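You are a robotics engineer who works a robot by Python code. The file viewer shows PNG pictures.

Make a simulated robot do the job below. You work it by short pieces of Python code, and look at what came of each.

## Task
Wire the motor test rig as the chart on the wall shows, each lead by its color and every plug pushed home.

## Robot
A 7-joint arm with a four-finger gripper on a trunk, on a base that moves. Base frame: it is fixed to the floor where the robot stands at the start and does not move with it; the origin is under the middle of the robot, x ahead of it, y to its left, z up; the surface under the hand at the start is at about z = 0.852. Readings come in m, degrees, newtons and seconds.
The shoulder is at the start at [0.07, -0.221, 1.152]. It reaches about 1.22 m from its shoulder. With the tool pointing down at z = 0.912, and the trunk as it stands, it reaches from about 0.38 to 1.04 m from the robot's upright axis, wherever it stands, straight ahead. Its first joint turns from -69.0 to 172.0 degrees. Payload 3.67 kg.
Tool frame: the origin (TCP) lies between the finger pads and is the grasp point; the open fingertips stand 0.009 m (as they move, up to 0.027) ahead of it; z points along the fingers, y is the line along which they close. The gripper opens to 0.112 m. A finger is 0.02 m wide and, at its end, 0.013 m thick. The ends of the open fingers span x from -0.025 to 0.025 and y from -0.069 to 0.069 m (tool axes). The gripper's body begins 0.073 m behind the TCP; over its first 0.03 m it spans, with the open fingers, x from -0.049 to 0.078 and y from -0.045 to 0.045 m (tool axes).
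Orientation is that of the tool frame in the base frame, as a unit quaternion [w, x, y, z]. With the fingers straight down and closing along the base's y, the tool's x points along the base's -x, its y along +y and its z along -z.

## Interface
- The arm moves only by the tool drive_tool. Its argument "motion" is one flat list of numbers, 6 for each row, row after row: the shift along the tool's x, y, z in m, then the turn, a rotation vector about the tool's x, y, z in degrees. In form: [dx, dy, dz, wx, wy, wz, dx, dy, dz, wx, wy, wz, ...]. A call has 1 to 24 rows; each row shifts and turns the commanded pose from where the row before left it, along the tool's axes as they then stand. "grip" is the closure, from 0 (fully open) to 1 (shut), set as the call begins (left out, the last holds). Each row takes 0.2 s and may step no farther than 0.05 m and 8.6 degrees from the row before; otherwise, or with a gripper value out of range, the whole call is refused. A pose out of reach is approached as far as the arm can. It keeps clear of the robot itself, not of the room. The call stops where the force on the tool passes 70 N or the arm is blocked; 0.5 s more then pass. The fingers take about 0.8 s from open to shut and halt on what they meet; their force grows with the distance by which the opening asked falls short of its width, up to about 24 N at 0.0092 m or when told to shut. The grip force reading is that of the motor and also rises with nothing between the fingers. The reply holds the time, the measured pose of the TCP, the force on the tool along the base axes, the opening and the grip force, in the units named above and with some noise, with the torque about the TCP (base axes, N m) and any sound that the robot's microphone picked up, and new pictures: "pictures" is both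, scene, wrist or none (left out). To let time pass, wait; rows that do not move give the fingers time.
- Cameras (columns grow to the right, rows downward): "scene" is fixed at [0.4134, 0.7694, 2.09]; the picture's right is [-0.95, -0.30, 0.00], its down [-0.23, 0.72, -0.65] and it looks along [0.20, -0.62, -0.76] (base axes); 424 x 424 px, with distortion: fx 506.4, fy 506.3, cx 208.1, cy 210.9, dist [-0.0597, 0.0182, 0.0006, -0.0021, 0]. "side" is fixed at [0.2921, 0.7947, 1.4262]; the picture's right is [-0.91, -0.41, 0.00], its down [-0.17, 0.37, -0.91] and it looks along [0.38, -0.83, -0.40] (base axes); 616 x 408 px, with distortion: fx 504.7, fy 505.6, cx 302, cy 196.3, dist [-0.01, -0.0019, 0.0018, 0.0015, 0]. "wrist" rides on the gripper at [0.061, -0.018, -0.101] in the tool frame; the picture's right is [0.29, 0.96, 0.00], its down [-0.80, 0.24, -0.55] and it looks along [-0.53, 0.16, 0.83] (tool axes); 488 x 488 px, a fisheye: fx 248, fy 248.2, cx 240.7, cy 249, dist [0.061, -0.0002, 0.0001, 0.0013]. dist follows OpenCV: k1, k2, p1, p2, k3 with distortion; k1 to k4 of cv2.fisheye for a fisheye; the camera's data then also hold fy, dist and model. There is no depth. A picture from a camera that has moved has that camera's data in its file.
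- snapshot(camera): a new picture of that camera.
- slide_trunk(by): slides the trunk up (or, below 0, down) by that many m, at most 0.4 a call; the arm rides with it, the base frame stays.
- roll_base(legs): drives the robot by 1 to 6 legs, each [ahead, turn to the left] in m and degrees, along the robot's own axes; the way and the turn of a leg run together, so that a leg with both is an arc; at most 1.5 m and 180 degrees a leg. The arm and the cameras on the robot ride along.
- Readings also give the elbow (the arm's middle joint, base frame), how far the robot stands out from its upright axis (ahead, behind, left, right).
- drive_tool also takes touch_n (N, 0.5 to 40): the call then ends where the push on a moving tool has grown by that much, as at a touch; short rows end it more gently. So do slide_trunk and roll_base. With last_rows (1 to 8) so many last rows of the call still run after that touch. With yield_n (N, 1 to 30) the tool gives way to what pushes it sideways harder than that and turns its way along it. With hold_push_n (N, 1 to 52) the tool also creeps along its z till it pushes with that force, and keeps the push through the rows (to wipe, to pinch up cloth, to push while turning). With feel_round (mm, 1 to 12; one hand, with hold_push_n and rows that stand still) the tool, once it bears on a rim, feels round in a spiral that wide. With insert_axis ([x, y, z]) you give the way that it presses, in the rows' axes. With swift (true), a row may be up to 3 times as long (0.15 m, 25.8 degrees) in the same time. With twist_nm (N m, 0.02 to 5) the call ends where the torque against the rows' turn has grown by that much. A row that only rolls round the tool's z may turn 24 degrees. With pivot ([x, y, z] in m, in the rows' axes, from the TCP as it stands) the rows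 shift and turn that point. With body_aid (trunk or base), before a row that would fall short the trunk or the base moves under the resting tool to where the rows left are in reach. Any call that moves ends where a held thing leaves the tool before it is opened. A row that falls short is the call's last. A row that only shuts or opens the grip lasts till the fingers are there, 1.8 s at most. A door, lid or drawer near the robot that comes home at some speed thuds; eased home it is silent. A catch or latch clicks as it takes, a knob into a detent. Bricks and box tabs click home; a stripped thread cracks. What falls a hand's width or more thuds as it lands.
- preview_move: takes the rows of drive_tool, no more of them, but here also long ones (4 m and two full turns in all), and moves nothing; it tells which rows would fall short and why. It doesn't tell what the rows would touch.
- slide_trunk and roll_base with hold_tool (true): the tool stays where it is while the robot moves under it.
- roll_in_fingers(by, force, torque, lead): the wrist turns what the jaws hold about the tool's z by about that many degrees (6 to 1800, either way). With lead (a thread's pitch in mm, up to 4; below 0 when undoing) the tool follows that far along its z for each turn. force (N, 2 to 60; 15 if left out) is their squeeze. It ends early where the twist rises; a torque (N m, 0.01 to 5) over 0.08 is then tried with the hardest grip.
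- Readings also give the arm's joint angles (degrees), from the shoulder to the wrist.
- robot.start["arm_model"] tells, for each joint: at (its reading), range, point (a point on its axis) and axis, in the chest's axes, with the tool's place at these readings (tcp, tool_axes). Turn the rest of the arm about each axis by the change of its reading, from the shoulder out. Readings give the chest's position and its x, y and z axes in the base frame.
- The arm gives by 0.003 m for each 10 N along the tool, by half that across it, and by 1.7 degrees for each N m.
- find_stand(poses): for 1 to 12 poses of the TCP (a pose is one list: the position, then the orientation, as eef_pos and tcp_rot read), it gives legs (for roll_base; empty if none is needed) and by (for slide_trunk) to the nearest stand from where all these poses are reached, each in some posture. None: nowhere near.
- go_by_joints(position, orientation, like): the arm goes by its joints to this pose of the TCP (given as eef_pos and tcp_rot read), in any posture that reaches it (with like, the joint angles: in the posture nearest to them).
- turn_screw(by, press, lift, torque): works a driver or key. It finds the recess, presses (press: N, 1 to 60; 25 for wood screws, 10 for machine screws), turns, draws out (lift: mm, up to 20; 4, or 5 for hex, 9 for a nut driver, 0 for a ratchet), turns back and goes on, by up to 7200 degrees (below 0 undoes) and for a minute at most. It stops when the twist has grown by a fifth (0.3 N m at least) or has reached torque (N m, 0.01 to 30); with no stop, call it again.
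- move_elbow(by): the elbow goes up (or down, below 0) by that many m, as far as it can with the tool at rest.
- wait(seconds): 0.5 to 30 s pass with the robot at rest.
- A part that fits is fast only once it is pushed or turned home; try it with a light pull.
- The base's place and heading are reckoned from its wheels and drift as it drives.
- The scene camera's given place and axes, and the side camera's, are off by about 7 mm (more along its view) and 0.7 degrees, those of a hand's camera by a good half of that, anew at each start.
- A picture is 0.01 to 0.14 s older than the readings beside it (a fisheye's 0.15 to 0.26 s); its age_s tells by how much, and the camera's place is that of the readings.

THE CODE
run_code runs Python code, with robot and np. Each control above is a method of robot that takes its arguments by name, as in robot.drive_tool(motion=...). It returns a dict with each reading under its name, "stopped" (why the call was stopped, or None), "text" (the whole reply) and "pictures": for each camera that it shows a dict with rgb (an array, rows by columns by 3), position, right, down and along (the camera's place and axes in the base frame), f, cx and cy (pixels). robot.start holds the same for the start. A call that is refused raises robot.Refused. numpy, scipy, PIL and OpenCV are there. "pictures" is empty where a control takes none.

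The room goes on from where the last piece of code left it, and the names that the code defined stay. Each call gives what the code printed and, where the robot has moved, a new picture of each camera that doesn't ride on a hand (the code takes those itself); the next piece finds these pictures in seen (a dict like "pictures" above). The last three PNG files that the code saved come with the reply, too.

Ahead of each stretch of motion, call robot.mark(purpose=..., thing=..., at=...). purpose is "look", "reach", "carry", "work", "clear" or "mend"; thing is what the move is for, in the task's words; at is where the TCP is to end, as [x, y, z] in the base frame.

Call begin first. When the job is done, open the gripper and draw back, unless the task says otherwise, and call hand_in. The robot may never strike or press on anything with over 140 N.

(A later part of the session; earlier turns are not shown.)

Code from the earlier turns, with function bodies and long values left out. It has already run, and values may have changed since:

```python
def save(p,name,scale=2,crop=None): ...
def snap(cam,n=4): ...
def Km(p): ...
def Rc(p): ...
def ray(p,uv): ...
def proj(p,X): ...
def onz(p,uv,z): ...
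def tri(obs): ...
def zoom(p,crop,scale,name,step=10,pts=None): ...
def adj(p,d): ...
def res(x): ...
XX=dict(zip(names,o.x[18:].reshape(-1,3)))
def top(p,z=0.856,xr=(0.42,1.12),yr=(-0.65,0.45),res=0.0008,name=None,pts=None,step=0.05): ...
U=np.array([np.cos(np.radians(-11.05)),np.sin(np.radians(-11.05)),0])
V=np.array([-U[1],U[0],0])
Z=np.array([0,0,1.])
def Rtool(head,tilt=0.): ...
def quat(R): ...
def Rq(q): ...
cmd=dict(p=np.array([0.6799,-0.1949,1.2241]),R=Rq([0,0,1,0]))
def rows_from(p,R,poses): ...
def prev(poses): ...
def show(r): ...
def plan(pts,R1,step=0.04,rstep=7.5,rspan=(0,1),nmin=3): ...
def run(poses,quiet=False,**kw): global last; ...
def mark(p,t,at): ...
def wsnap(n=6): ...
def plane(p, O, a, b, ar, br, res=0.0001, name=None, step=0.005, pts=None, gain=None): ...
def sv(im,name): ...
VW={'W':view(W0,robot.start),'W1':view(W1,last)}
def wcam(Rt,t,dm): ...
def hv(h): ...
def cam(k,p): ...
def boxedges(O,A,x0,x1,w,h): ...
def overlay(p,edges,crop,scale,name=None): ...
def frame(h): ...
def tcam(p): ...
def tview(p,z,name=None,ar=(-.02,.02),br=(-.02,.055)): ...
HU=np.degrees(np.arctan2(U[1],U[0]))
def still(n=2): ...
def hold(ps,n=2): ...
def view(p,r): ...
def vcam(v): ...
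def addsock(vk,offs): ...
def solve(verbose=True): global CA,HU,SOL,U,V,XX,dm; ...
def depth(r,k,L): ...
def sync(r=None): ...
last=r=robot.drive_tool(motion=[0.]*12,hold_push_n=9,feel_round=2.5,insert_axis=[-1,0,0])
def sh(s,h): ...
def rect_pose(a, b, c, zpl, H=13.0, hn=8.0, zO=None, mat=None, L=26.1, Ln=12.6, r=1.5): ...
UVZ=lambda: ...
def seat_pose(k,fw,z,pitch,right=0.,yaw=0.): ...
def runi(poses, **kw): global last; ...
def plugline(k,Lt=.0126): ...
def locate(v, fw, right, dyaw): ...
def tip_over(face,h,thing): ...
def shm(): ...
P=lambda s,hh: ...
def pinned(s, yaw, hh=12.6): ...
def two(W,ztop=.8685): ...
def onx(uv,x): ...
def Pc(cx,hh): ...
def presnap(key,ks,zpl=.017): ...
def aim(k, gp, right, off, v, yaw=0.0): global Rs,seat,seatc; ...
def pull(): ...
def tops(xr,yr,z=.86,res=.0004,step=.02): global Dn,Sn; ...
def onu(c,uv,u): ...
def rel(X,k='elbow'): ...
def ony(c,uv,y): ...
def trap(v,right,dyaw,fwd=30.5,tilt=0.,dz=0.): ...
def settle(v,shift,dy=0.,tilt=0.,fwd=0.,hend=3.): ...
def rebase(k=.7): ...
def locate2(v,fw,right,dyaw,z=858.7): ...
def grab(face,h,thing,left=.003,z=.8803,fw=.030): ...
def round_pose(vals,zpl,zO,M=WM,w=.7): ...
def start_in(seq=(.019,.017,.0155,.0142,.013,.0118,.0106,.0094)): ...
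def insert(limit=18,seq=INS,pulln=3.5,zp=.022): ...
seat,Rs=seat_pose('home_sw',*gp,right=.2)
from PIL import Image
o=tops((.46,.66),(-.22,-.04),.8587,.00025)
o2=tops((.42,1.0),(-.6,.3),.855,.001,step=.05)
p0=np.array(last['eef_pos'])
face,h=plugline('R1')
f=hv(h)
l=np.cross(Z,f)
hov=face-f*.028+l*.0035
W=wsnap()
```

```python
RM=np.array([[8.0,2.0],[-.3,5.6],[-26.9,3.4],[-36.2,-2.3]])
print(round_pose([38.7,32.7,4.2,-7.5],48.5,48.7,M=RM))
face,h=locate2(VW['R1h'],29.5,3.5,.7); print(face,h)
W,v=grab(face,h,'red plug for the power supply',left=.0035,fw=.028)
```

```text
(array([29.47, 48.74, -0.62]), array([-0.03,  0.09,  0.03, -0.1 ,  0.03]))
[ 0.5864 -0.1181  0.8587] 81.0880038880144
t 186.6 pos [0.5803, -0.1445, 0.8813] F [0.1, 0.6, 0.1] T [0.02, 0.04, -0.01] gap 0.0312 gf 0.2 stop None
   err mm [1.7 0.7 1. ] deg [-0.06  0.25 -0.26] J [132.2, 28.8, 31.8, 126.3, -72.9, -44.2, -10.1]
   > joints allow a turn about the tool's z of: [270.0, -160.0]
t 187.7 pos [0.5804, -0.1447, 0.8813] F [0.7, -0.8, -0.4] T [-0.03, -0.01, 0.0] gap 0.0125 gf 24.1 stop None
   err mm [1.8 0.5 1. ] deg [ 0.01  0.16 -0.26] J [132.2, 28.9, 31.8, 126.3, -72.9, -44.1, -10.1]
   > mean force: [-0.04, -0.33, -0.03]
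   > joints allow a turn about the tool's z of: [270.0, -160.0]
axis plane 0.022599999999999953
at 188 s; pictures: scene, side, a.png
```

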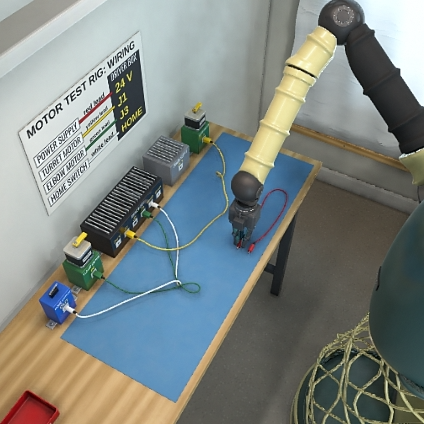

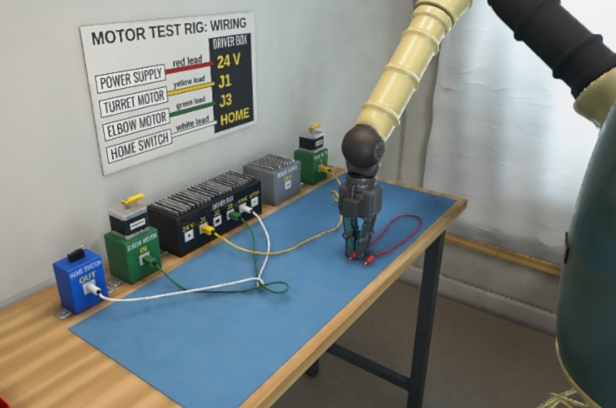

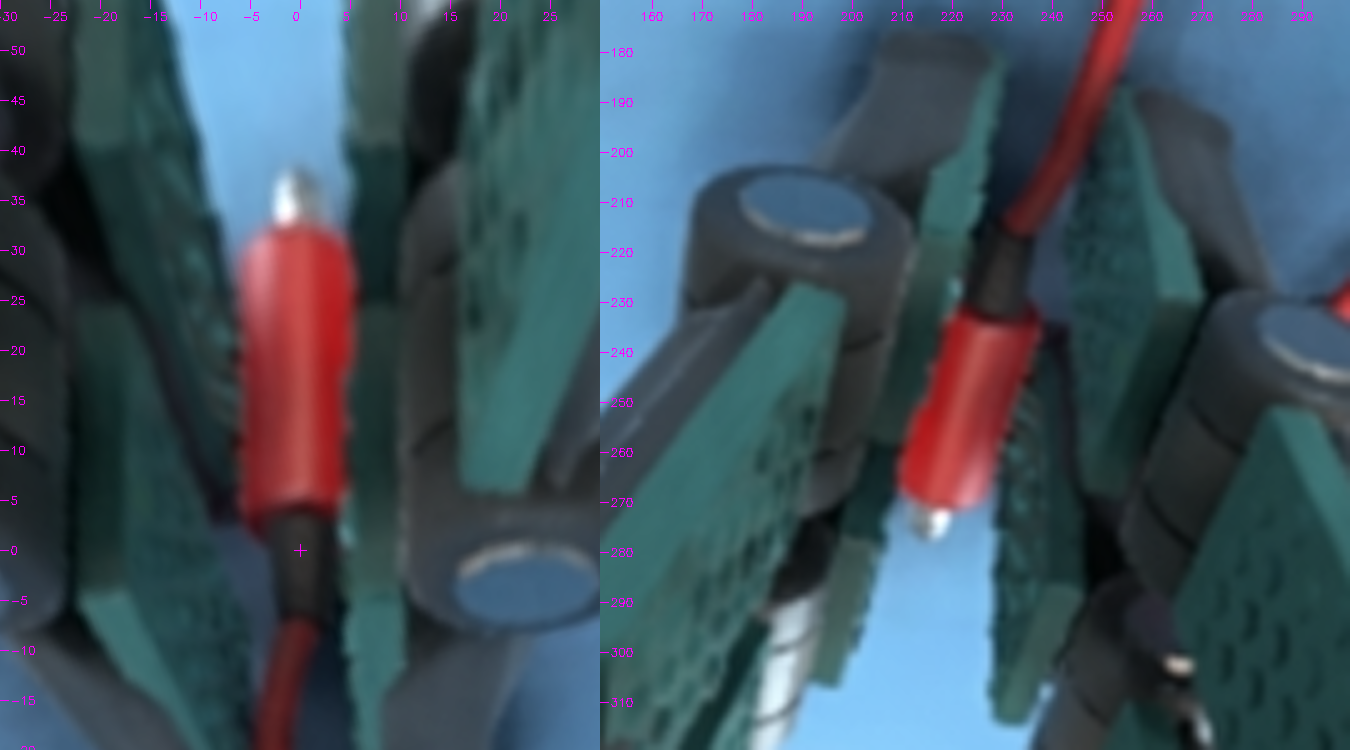

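```python
gp,e=round_pose([38.4,32.6,4.4,-7.2],22,22.8,M=RM); print(gp,e)
seat,Rs=seat_pose('psu',*gp,right=-.2); seat=seat+V*.0015-Z*.0003
p0=np.array(last['eef_pos'])
mark('carry','red plug to the power supply',seat-U*.022)
r=run(hold(plan([p0+Z*.03+np.array([.003,0,0]),np.array([.66,-.22,.955]),seat-U*.06+Z*.018+V*.006,seat-U*.035+Z*.002,seat-U*.018],Rs,step=.03,rspan=(.1,.82))))
W=presnap('RPS',('psu','psu'),zpl=.022)
```

```text
[29.52 23.03 -1.95] [-0.22  0.52  0.24 -0.55  0.16]
t 192.6 pos [0.8024, -0.3399, 0.9159] F [-0.3, 0.4, 0.0] T [0.01, 0.0, 0.01] gap 0.0125 gf 23.1 stop None
   err mm [ 0.7  0.2 -0.7] deg [-0.39 -0.08 -0.16] J [131.4, 30.3, 19.1, 94.4, -48.9, -48.8, 37.4]
   > mean force: [0.09, -0.03, -0.18]
   > joints allow a turn about the tool's z of: [210.0, -220.0]
at 193 s; pictures: scene, side, a.png
```

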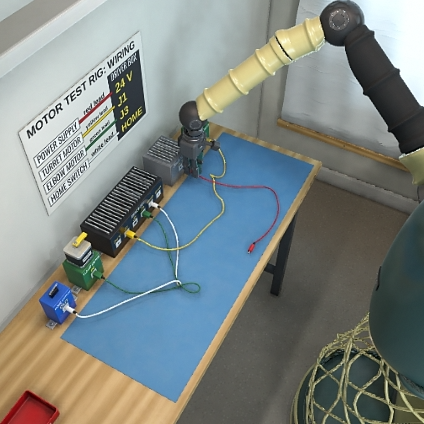

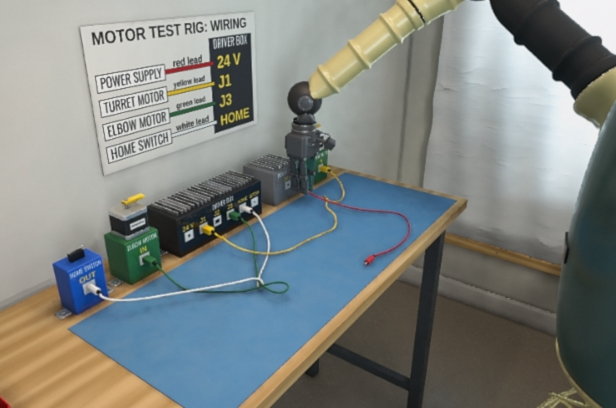

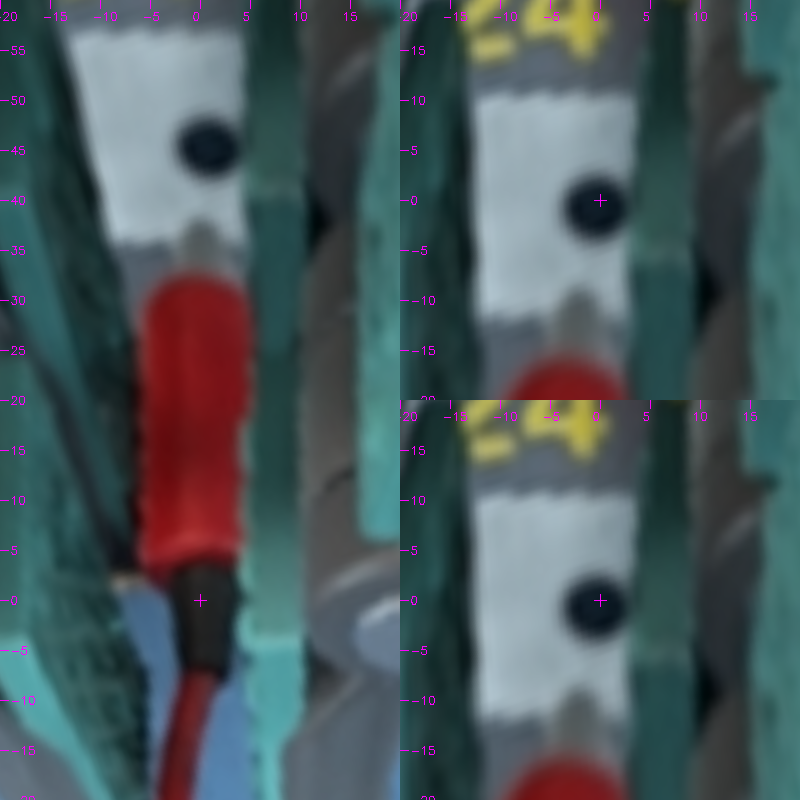

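```python
v=VW['RPS']
aim('psu',(29.4,22.8,-1.0),-.1,(-.3,-.7),v)
print(seat,cmd['p'])
mark('work','red plug into the power supply',seat)
RS=(.015,.0125,.0107,.0093,.008,.0068,.0056,.0046)
r=start_in(RS)
W=presnap('RPS2',('psu','psu'),zpl=.022)
```

```text
track err uvz [ 0.7  0.1 -0.5]
[ 0.8196 -0.3448  0.9165] [ 0.8017 -0.3401  0.9166]
t 194.5 pos [0.8126, -0.3436, 0.9167] F [-4.8, -0.4, 0.6] T [0.0, 0.07, -0.04] gap 0.0125 gf 23.7 stop None
   err mm [-2.   0.3 -0.1] deg [ 0.    0.19 -0.27] J [130.0, 30.3, 20.2, 91.5, -47.2, -51.0, 35.3]
   > joints allow a turn about the tool's z of: [210.0, -220.0]
   vs seat uvz mm [-7.1 -0.2  0.2] F uvz [-4.6 -1.3  0.6]
at 195 s; pictures: scene, side, a.png
```

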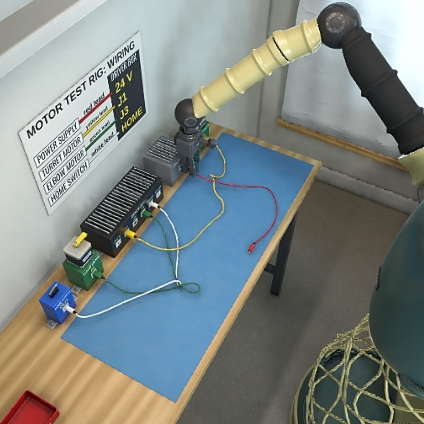

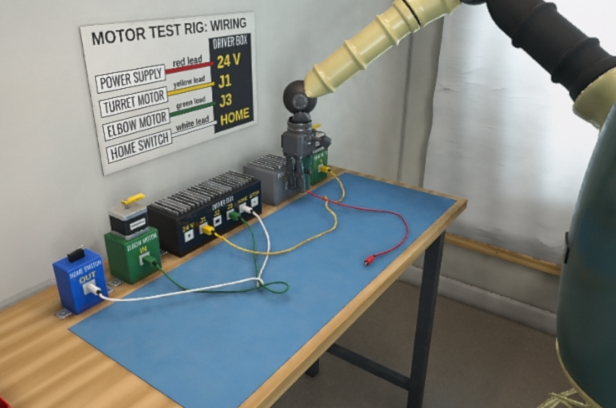

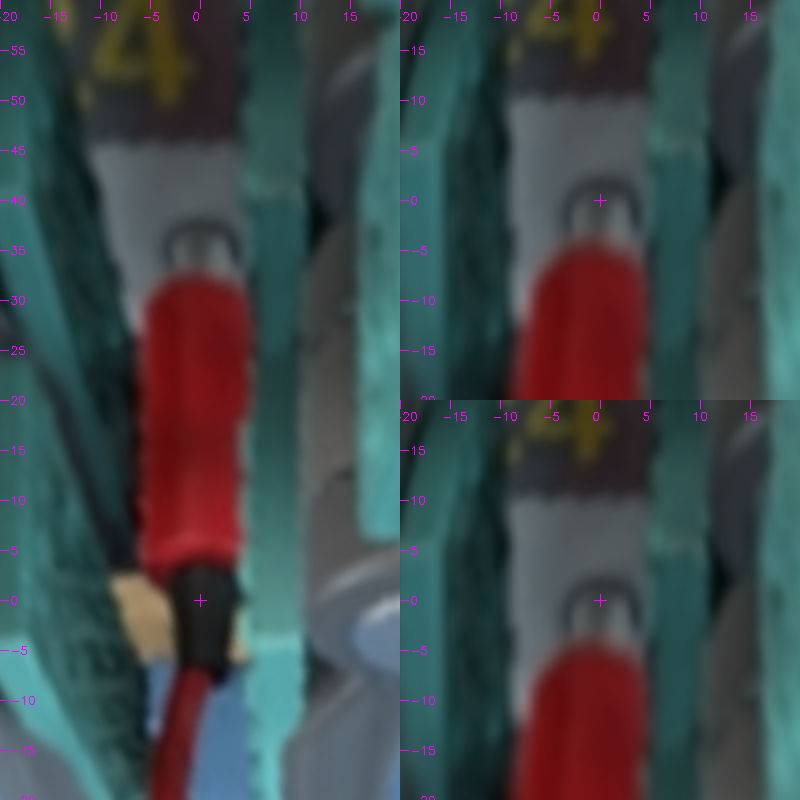

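```python
IR=[.0035,.002,.0005,-.001,-.002,-.003,-.004]
r=insert(limit=14,seq=IR,pulln=2.5)
```

```text
t 196.2 pos [0.8194, -0.3444, 0.9171] F [-12.2, 3.6, 1.1] T [0.09, 0.22, 0.02] gap 0.0125 gf 24.0 stop None
   err mm [-3.6  1.1  0.3] deg [-0.19  0.56 -0.04] J [129.2, 30.1, 20.6, 90.0, -46.6, -51.8, 34.3]
   > joints allow a turn about the tool's z of: [210.0, -220.0]
   > heard: snap
   vs seat uvz mm [-0.3  0.3  0.6] F uvz [-12.7   1.2   1.1]
t 197.3 pos [0.8191, -0.3444, 0.9168] F [4.4, 0.9, -1.8] T [0.04, -0.02, 0.04] gap 0.0125 gf 23.9 stop None
   err mm [ 1.7  0.  -0. ] deg [-0.13 -0.02 -0.16] J [129.7, 30.1, 20.2, 90.8, -47.0, -51.0, 34.7]
   > mean force: [5.82, -0.21, -2.45]
   > joints allow a turn about the tool's z of: [210.0, -220.0]
   vs seat uvz mm [-0.6  0.3  0.3] F uvz [ 4.1  1.7 -1.8]
at 197 s; pictures: scene, side, a.png
```

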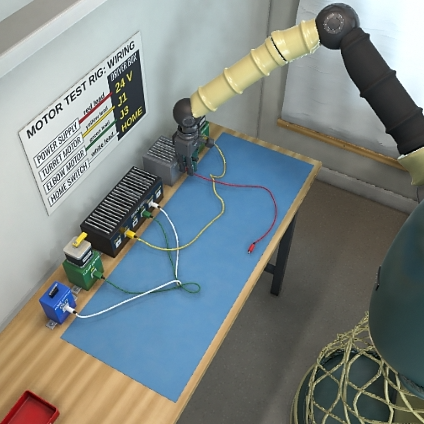

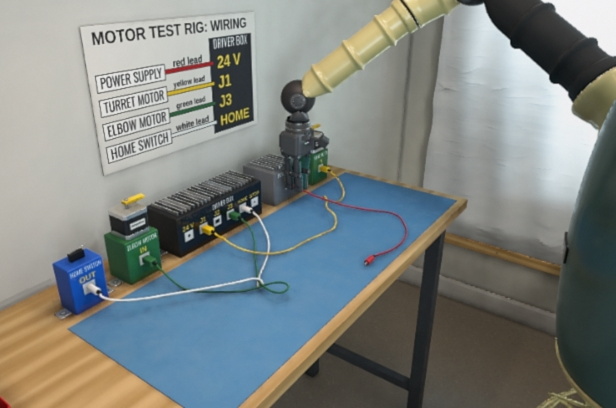

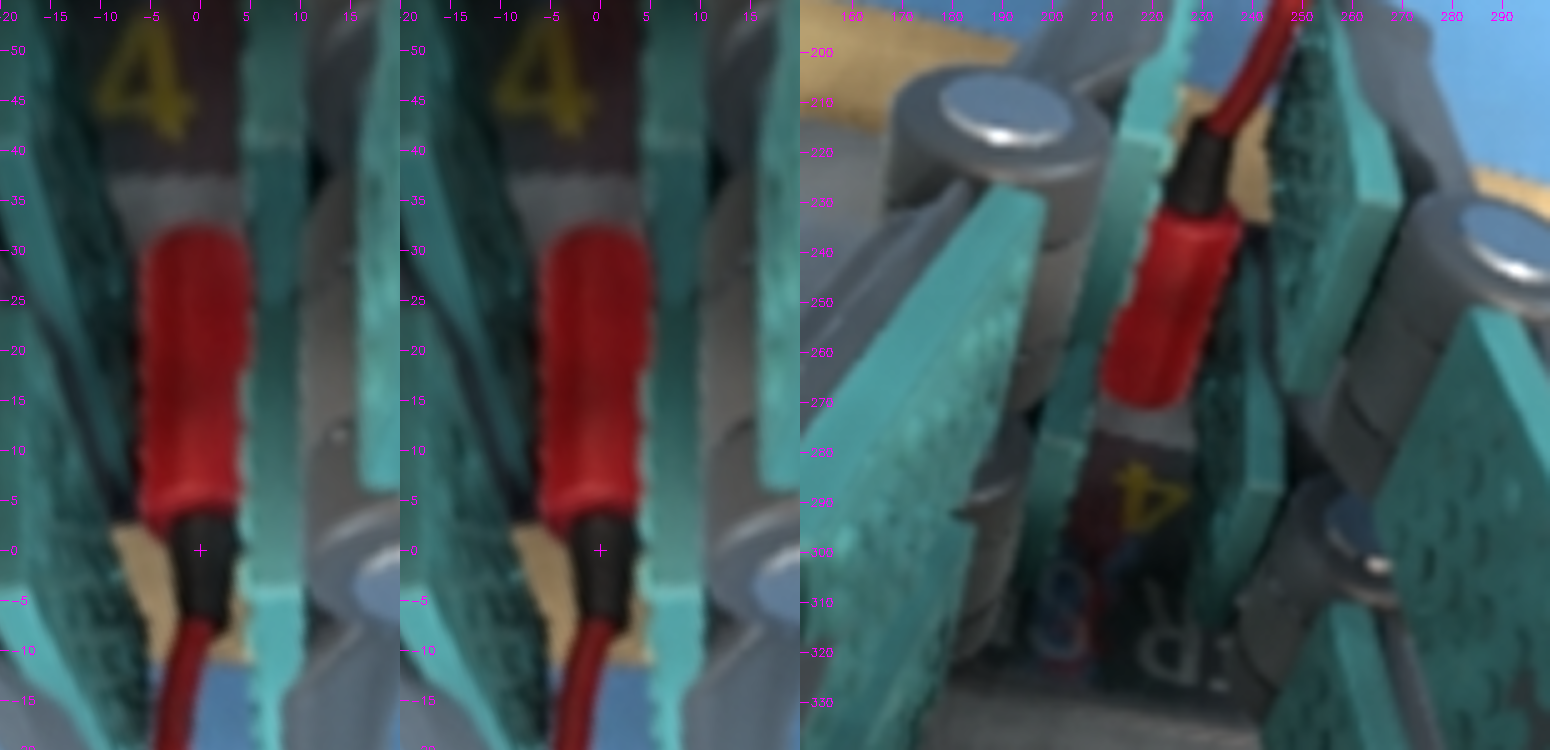

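```python
o=tops((.46,.66),(-.22,-.04),.8587,.00025); sv(np.hstack(o),'a.png')
o2=tops((.42,1.0),(-.6,.3),.855,.001,step=.05)
sv(np.hstack(o2),'b.png')
```

```text
at 197 s; pictures: a.png, b.png
```

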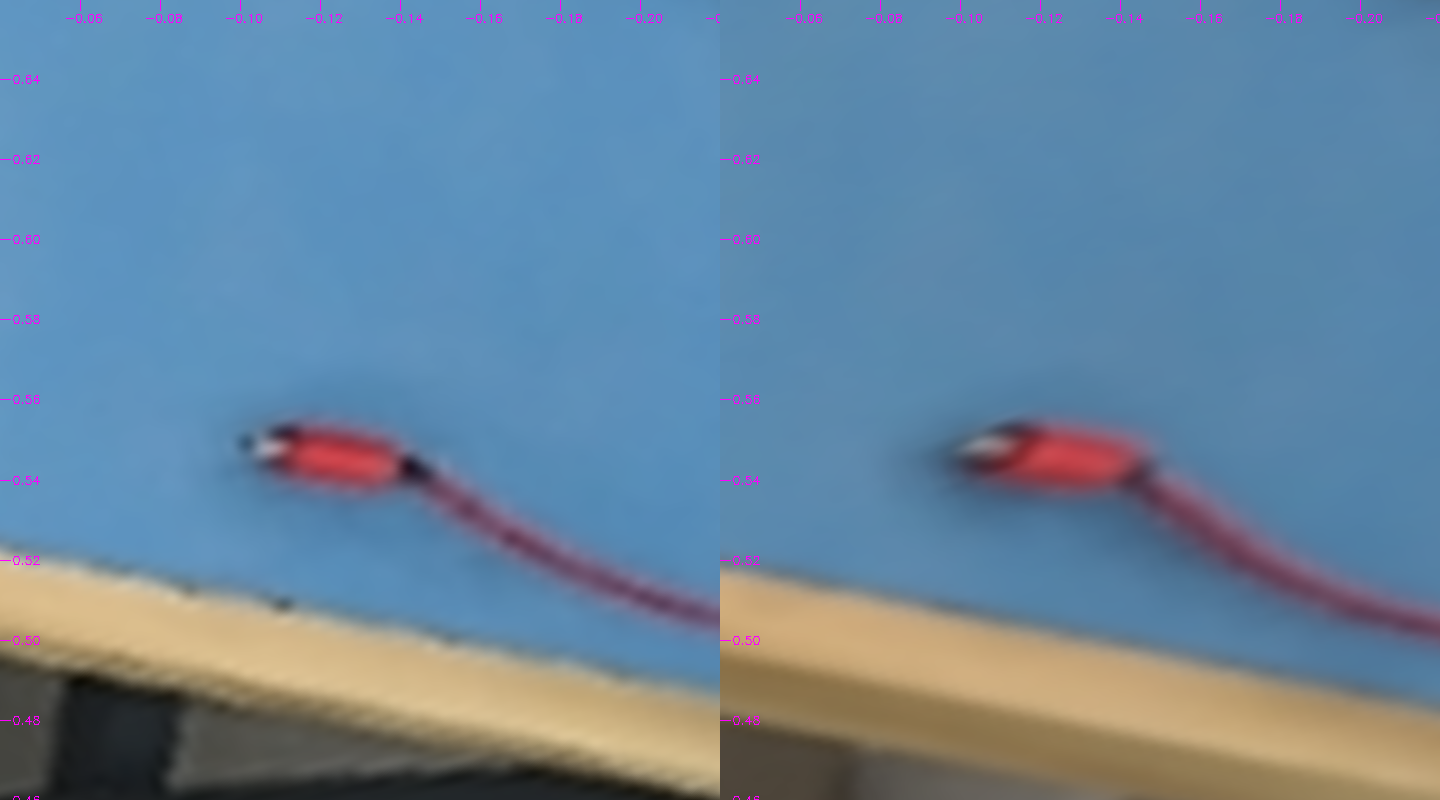

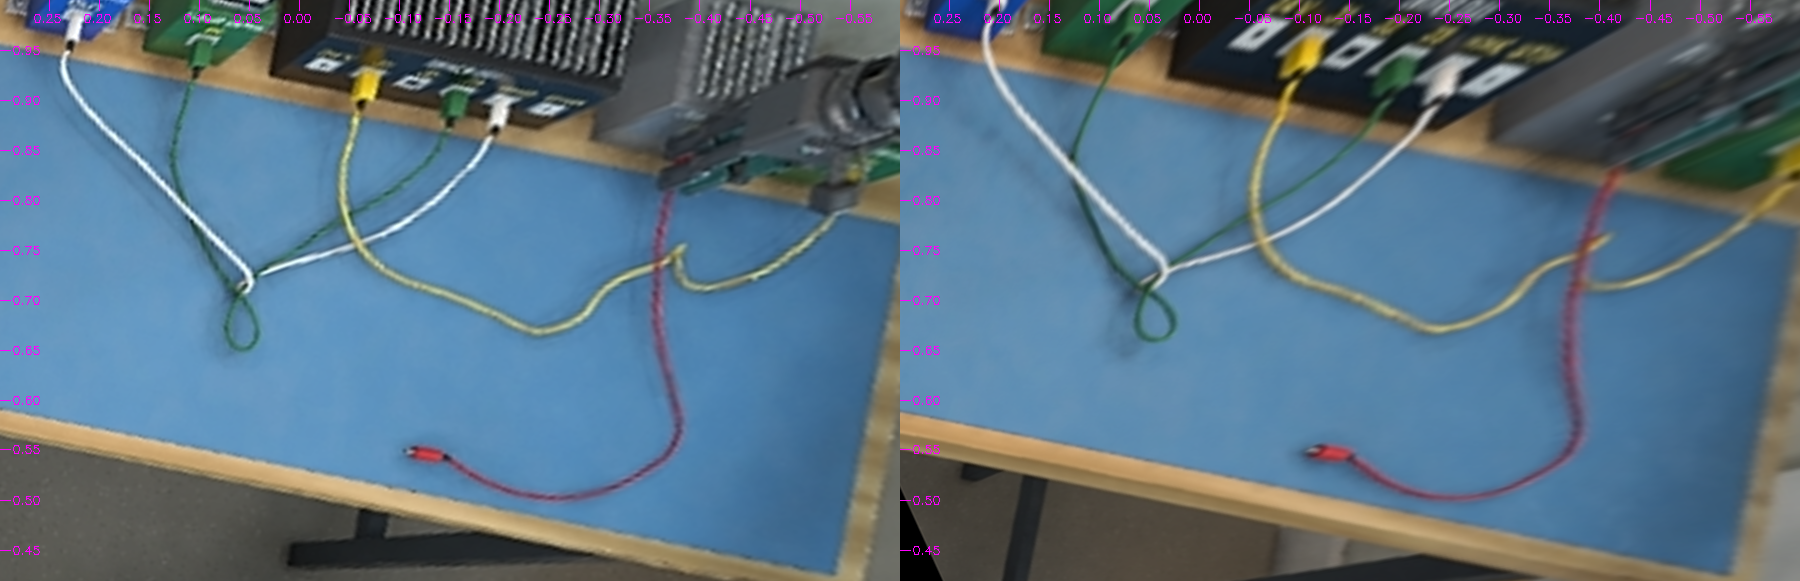

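```python
p0=np.array(last['eef_pos'])
mark('clear','red plug in the power supply',p0+Z*.033-U*.012)
r=run([(cmd['p']+U*.001,Rs)],grip=0.72)
face,h=plugline('R2'); face=face+np.array([-.0003,.0015,0]); h+=.5; f=hv(h); l=np.cross(Z,f); hov=face-f*.028+l*.0035; hov[2]=.908
mark('reach','red plug for 24 V',hov)
r=run(hold(plan([p0+Z*.033-U*.012,np.array([.76,-.315,.975]),np.array([.63,-.205,.975]),hov+np.array([.01,-.008,.035]),hov],Rtool(h),step=.04,rspan=(.14,.9))))
W=wsnap(); VW['R2h']=view(W,last); sv(two(W,.8587),'a.png')
```

```text
t 198.0 pos [0.819, -0.344, 0.9168] F [0.2, 0.6, -0.3] T [-0.02, 0.02, -0.06] gap 0.0312 gf 0.0 stop None
   err mm [ 0.6  0.6 -0. ] deg [-0.13 -0.02 -0.16] J [129.7, 30.1, 20.2, 90.8, -47.0, -51.0, 34.7]
   > joints allow a turn about the tool's z of: [210.0, -220.0]
t 202.7 pos [0.5394, -0.1385, 0.9087] F [-0.2, 0.2, 0.4] T [-0.02, 0.0, 0.01] gap 0.0312 gf 0.1 stop None
   err mm [-0.   0.2  0.7] deg [ 0.   -0.   -0.31] J [136.1, 29.7, 32.6, 131.7, -72.9, -44.9, -6.4]
   > mean force: [-0.02, 0.31, -0.31]
   > joints allow a turn about the tool's z of: [270.0, -170.0]
at 203 s; pictures: scene, side, a.png
```

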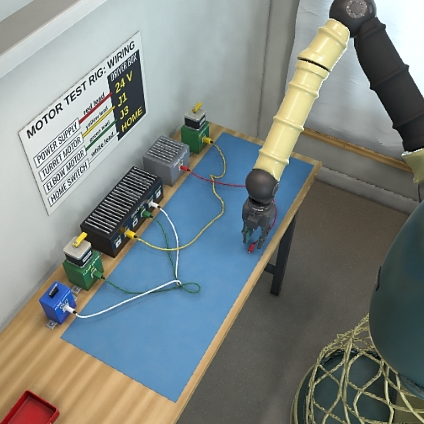

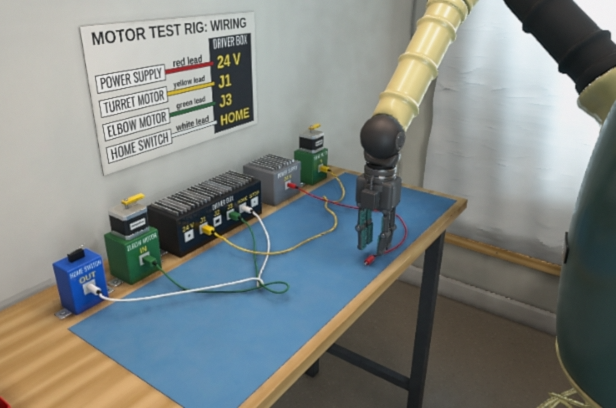

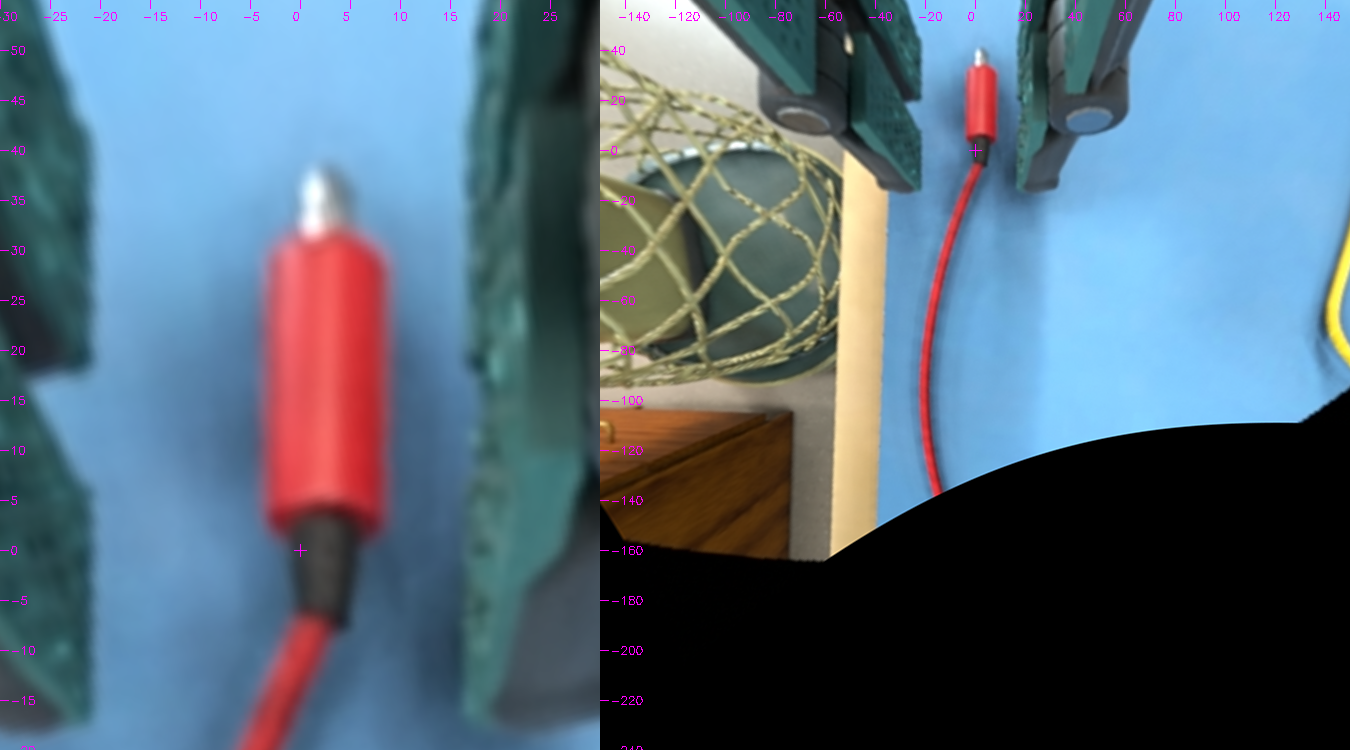

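```python
face,h=locate2(VW['R2h'],29.2,2.5,.2); print(face,h)
W,v=grab(face,h,'red plug for 24 V',left=.0035,fw=.029)
```

```text
[ 0.5468 -0.1104  0.8587] 80.92764028850637
t 203.7 pos [0.54, -0.1383, 0.8803] F [-0.3, 0.2, -0.2] T [0.01, 0.02, 0.01] gap 0.0312 gf 0.0 stop None
   err mm [1.2 0.2 0. ] deg [ 0.   -0.   -0.26] J [133.6, 28.3, 31.4, 131.5, -76.5, -42.5, -3.7]
   > joints allow a turn about the tool's z of: [270.0, -170.0]
t 205.0 pos [0.5391, -0.137, 0.8804] F [-0.5, -1.0, 0.0] T [0.02, 0.01, 0.0] gap 0.0124 gf 23.6 stop None
   err mm [0.3 1.5 0.1] deg [ 0.   -0.   -0.26] J [133.6, 28.3, 31.5, 131.5, -76.4, -42.5, -3.7]
   > mean force: [-0.12, 0.36, 0.09]
   > joints allow a turn about the tool's z of: [270.0, -170.0]
axis plane 0.02169999999999994
at 205 s; pictures: scene, side, a.png
```

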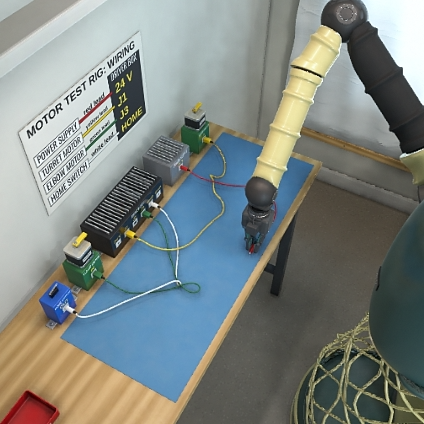

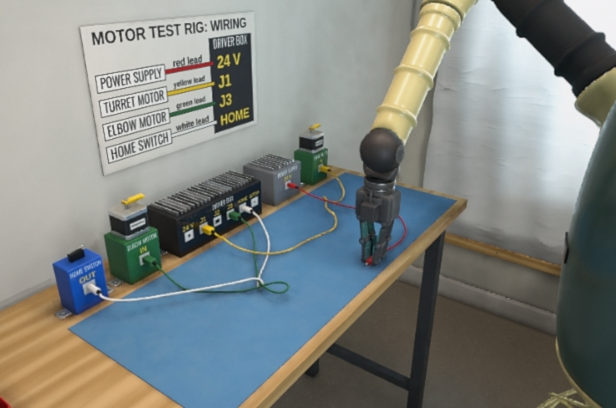

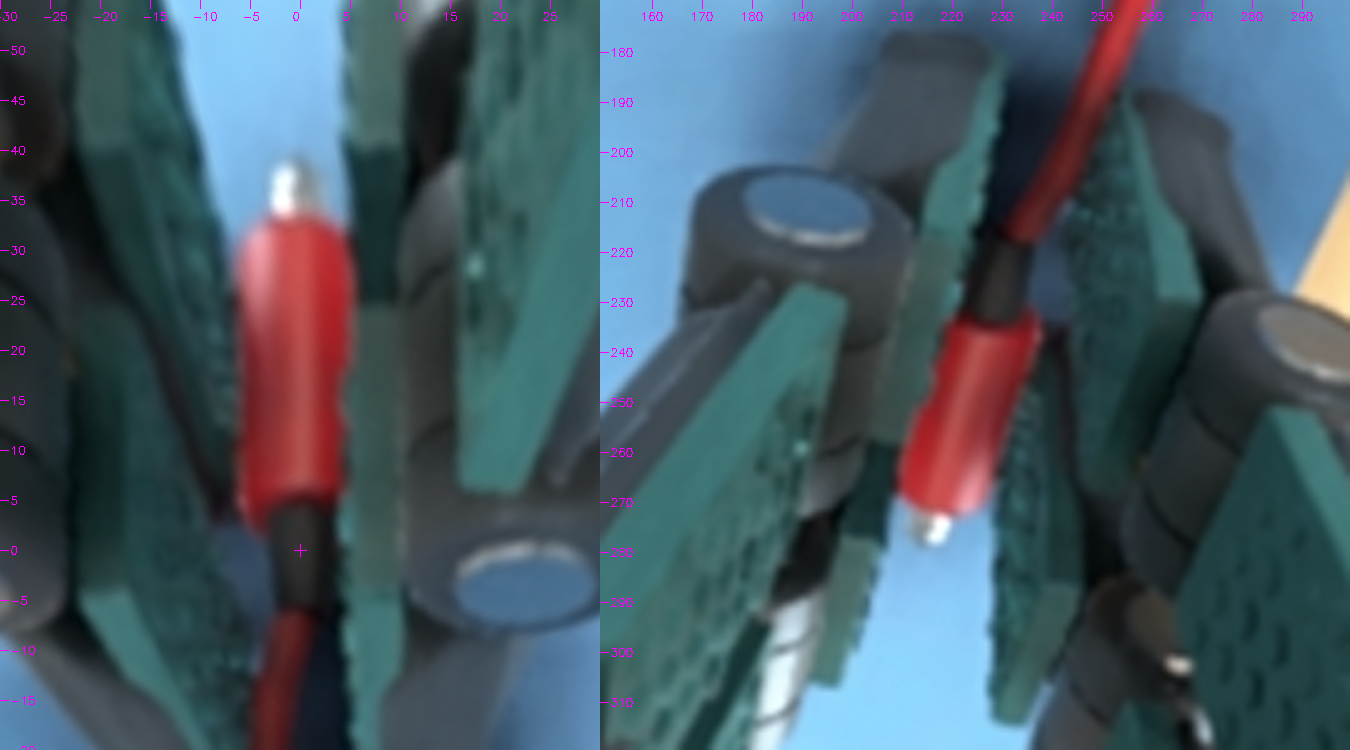

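```python
gp=(29.7,21.9,-1.0)
seat,Rs=seat_pose('24V',*gp,right=-.3); seat=seat+V*.0003-Z*.0008
p0=np.array(last['eef_pos'])
mark('carry','red plug to 24 V on the driver box',seat-U*.018)
r=run(hold(plan([p0+Z*.03+np.array([.004,.002,0]),np.array([.66,-.06,.962]),seat-U*.10+Z*.035-V*.006,seat-U*.04+Z*.003,seat-U*.018],Rs,step=.03,rspan=(.1,.8))))
W=presnap('R24',('24V','J1'),zpl=.022)
```

```text
t 210.0 pos [0.8753, 0.0107, 0.9147] F [0.4, -1.1, -0.4] T [-0.02, 0.05, 0.0] gap 0.0124 gf 23.7 stop None
   err mm [ 3.8 -0.7 -0.7] deg [-0.1   0.32  0.18] J [120.1, 2.7, 32.7, 75.8, -37.1, -54.8, 49.9]
   > joints allow a turn about the tool's z of: [150.0, -230.0]
t 210.2 pos [0.8727, 0.0115, 0.9152] F [-0.2, -0.3, 1.0] T [0.01, -0.01, 0.01] gap 0.0124 gf 23.7 stop None
   err mm [ 1.2  0.1 -0.2] deg [0.11 0.18 0.19] J [120.2, 2.7, 32.7, 75.9, -37.2, -54.7, 50.0]
   > mean force: [0.39, -0.07, -0.48]
   > joints allow a turn about the tool's z of: [150.0, -230.0]
at 210 s; pictures: scene, side, a.png
```

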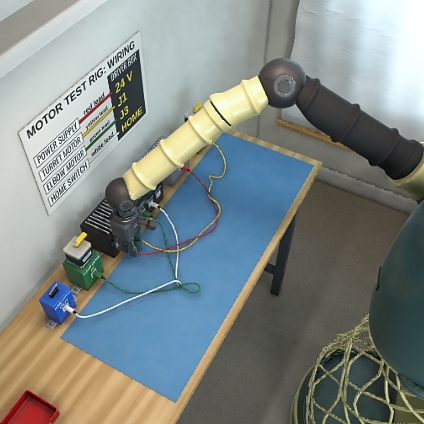

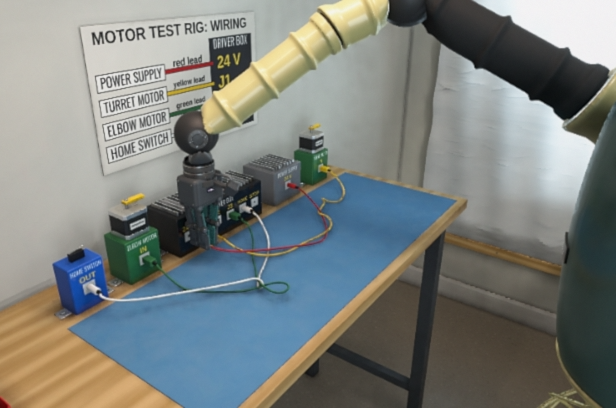

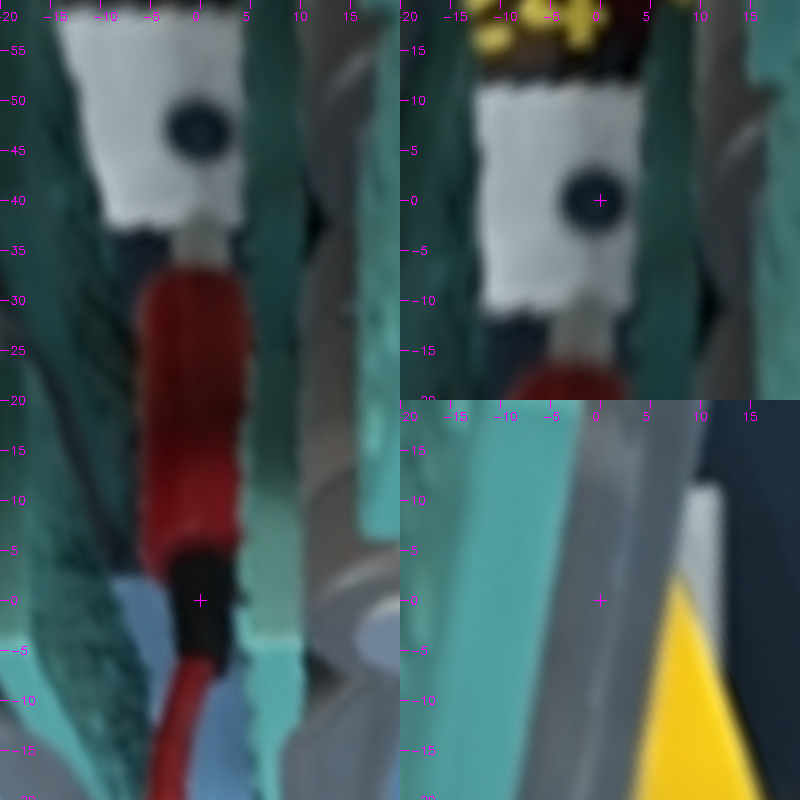

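```python
import time; time.sleep(.4)
W=presnap('R24',('24V','J1'),zpl=.022)
print({k:(v if k!='rgb' else None) for k,v in W.items()}); print(VW['R24']['t'])
```

```text
{'position': array([0.81  , 0.005 , 1.0154]), 'right': array([-0.1009,  0.9949, -0.0031]), 'down': array([0.8201, 0.0849, 0.5658]), 'along': array([ 0.5632,  0.0545, -0.8245]), 'f': 248.0, 'cx': 240.7, 'cy': 249.0, 'fy': 248.2, 'dist': array([ 0.061 , -0.0002,  0.0001,  0.0013]), 'model': 'fisheye', 'age_s': 0.19, 'rgb': None, 'sd': array([0., 0., 0.]), 'keys': ['stopped', 'text', 'taken', 'pictures']}
[0.8732 0.0114 0.9152]
at 210 s; pictures: a.png
```

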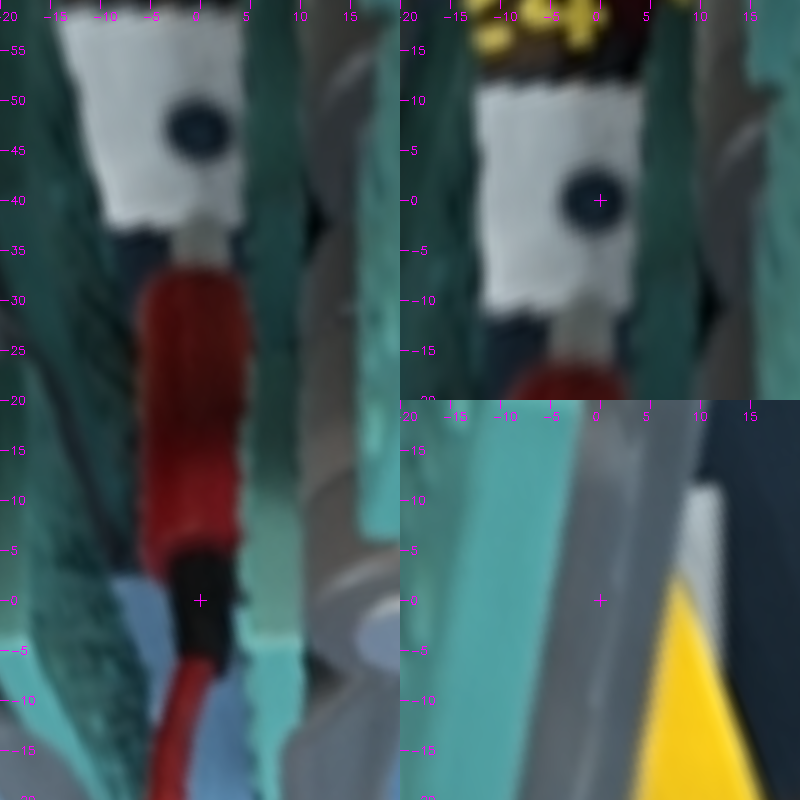

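```python
v=VW['R24']
aim('24V',(29.7,21.9,-1.0),-.1,(-.6,-.2),v)
print(seat,cmd['p'])
mark('work','red plug into 24 V on the driver box',seat)
r=start_in(RS)
W=presnap('R242',('24V','24V'),zpl=.022)
```

```text
track err uvz [ 1.7  0.4 -0.2]
[0.8892 0.0084 0.916 ] [0.8715 0.0114 0.9154]
t 212.0 pos [0.883, 0.0096, 0.9161] F [-5.1, -0.1, 0.5] T [0.01, 0.06, 0.0] gap 0.0124 gf 24.2 stop None
   err mm [-0.5  0.4 -0. ] deg [-0.09  0.43  0.18] J [119.4, 2.5, 32.7, 73.7, -36.7, -56.0, 48.9]
   > joints allow a turn about the tool's z of: [150.0, -230.0]
   vs seat uvz mm [-6.3  0.   0.1] F uvz [-5.  -1.1  0.5]
at 212 s; pictures: scene, side, a.png
```

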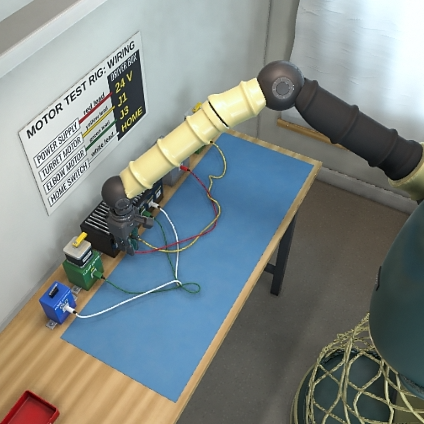

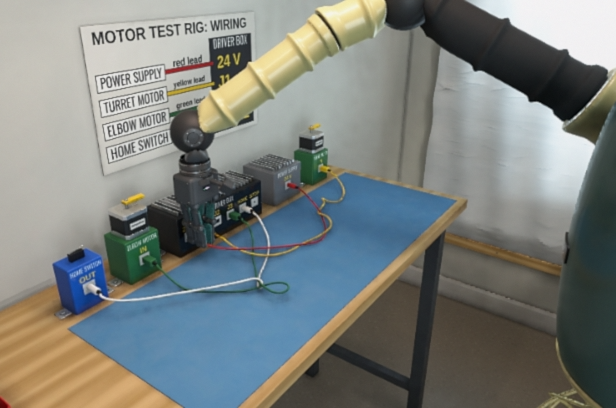

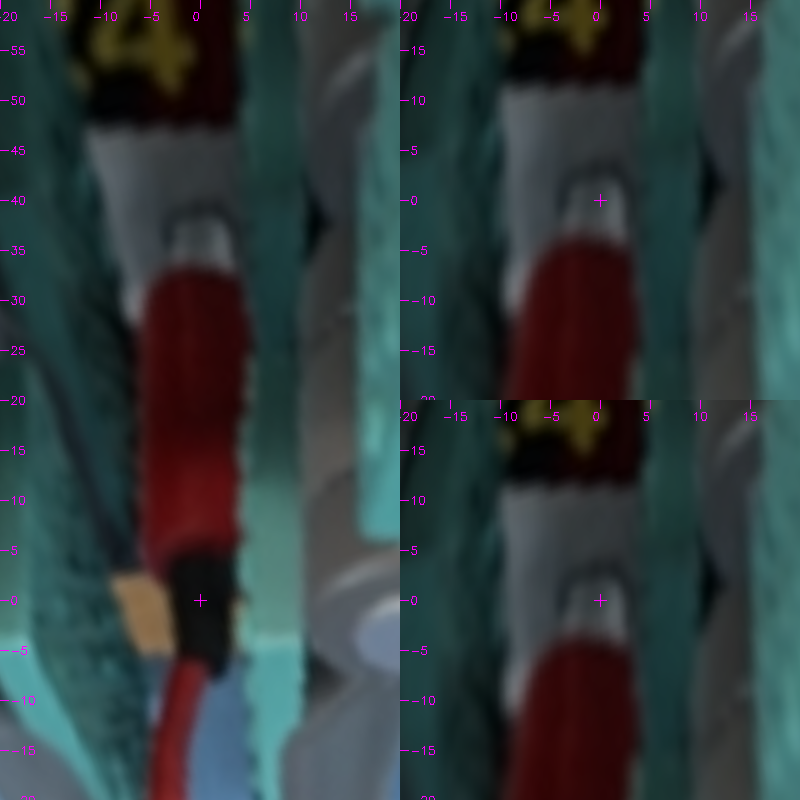

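```python
r=insert(limit=14,seq=IR+[-.005],pulln=2.0)
```

```text
t 213.9 pos [0.8913, 0.009, 0.9165] F [-12.5, 1.4, 2.5] T [0.04, 0.18, -0.03] gap 0.0124 gf 24.1 stop None
   err mm [-1.6  1.7  0.4] deg [-0.08  0.55  0.3 ] J [118.7, 2.4, 32.8, 72.2, -36.4, -56.8, 48.0]
   > joints allow a turn about the tool's z of: [150.0, -230.0]
   > heard: snap
   vs seat uvz mm [1.9 1.  0.5] F uvz [-12.5  -1.1   2.5]
t 215.0 pos [0.8911, 0.0091, 0.9162] F [2.9, 0.8, -0.3] T [0.0, -0.08, 0.06] gap 0.0124 gf 23.8 stop None
   err mm [3.6 0.7 0.1] deg [-0.02 -0.03 -0.04] J [119.0, 2.6, 32.9, 72.9, -37.1, -56.1, 49.0]
   > mean force: [2.91, 0.38, 0.22]
   > joints allow a turn about the tool's z of: [150.0, -230.0]
   vs seat uvz mm [1.7 1.1 0.2] F uvz [ 2.7  1.3 -0.3]
at 215 s; pictures: scene, side, a.png
```

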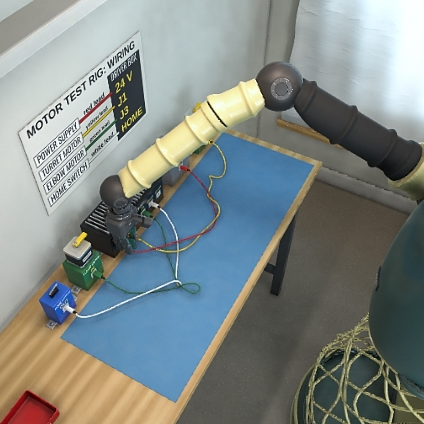

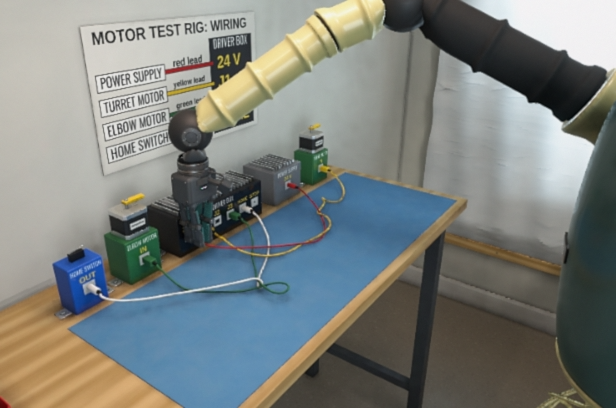

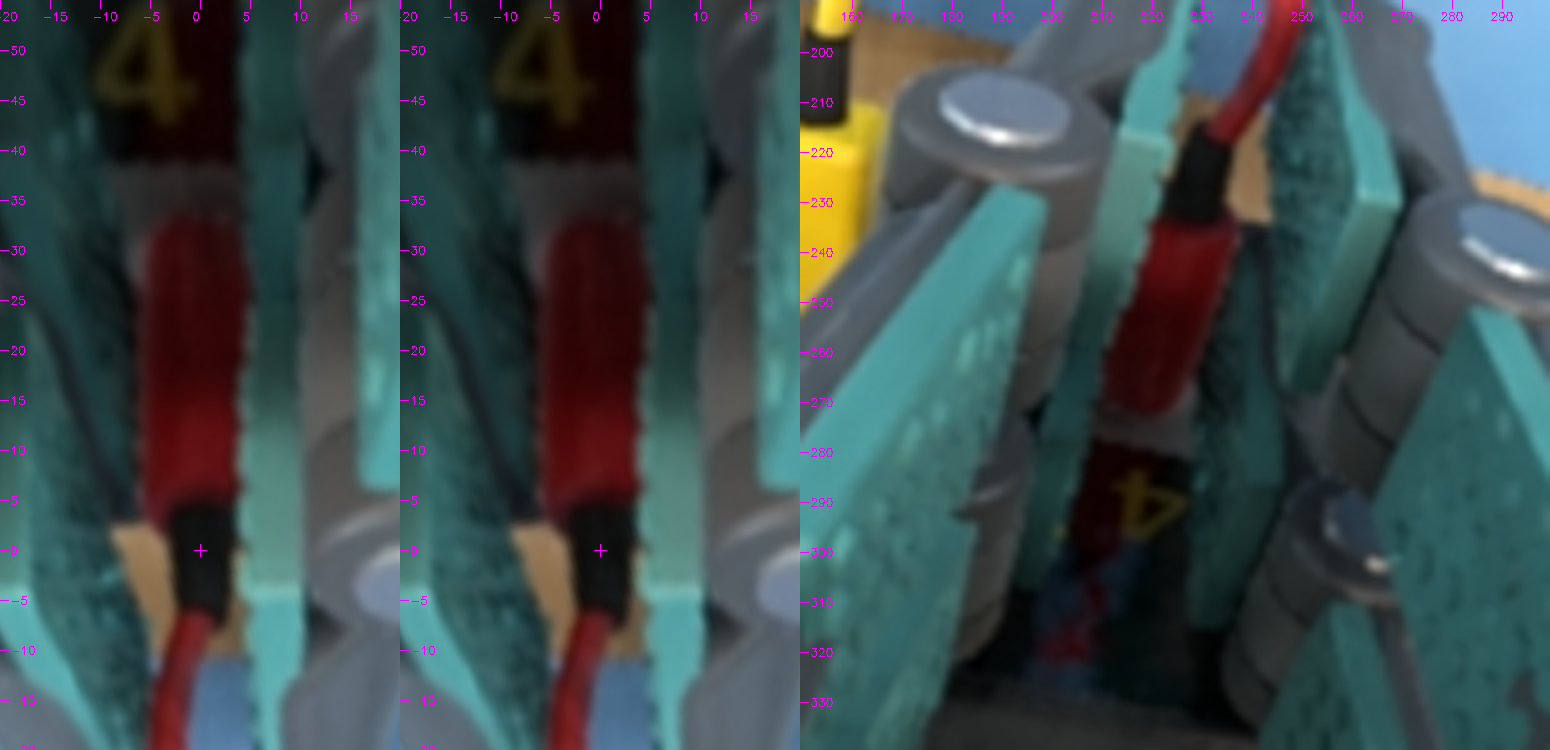

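```python
p0=np.array(last['eef_pos']); end=np.array([.70,-.04,1.07])
mark('clear','red plug in 24 V on the driver box',end)
r=run([(cmd['p']+U*.001,Rs)],grip=0.77)
ps=plan([p0+Z*.033-U*.010,p0+Z*.085-U*.045,end],Rtool(HU),step=.035,rspan=(.3,.9))
k=next(i for i,(p,R) in enumerate(ps) if p[2]>p0[2]+.06)+1
r=run(ps[:k]); r=run(hold(ps[k:]),grip=0.0)
time.sleep(.4)
W=wsnap(); im=Image.fromarray(W['rgb']).rotate(180).resize((1220,1220),Image.LANCZOS); im.save('w.png')
D=snap('side',10); Image.fromarray(np.clip(D['rgb'],0,255).astype(np.uint8)).crop((40,0,400,340)).resize((1440,1360),Image.LANCZOS).save('d.png')
```

```text
t 215.8 pos [0.8895, 0.0082, 0.9161] F [0.8, 0.5, 0.0] T [0.0, 0.04, -0.02] gap 0.0258 gf 0.1 stop None
   err mm [ 1. -0. -0.] deg [-0.01  0.08 -0.04] J [118.9, 2.6, 32.9, 72.9, -37.0, -56.1, 48.9]
   > joints allow a turn about the tool's z of: [150.0, -230.0]
t 216.9 pos [0.8668, 0.0122, 0.9799] F [-1.1, 0.7, 0.5] T [0.02, 0.01, -0.03] gap 0.0258 gf 0.0 stop None
   err mm [ 1.8 -3.4 -0.6] deg [-0.02 -0.03 -0.04] J [124.9, 3.6, 34.0, 77.3, -35.8, -58.2, 50.2]
   > joints allow a turn about the tool's z of: [150.0, -240.0]
t 218.9 pos [0.7013, -0.0384, 1.0712] F [0.0, 0.6, -0.1] T [0.01, 0.02, 0.0] gap 0.1114 gf 0.2 stop None
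   err mm [1.3 1.6 1.2] deg [-0.09  0.24 -0.04] J [143.5, 12.5, 33.9, 104.1, -35.6, -55.1, 56.6]
   > mean force: [-0.19, -0.46, -0.29]
   > joints allow a turn about the tool's z of: [140.0, -250.0]
at 219 s; pictures: scene, side, w.png, d.png
```

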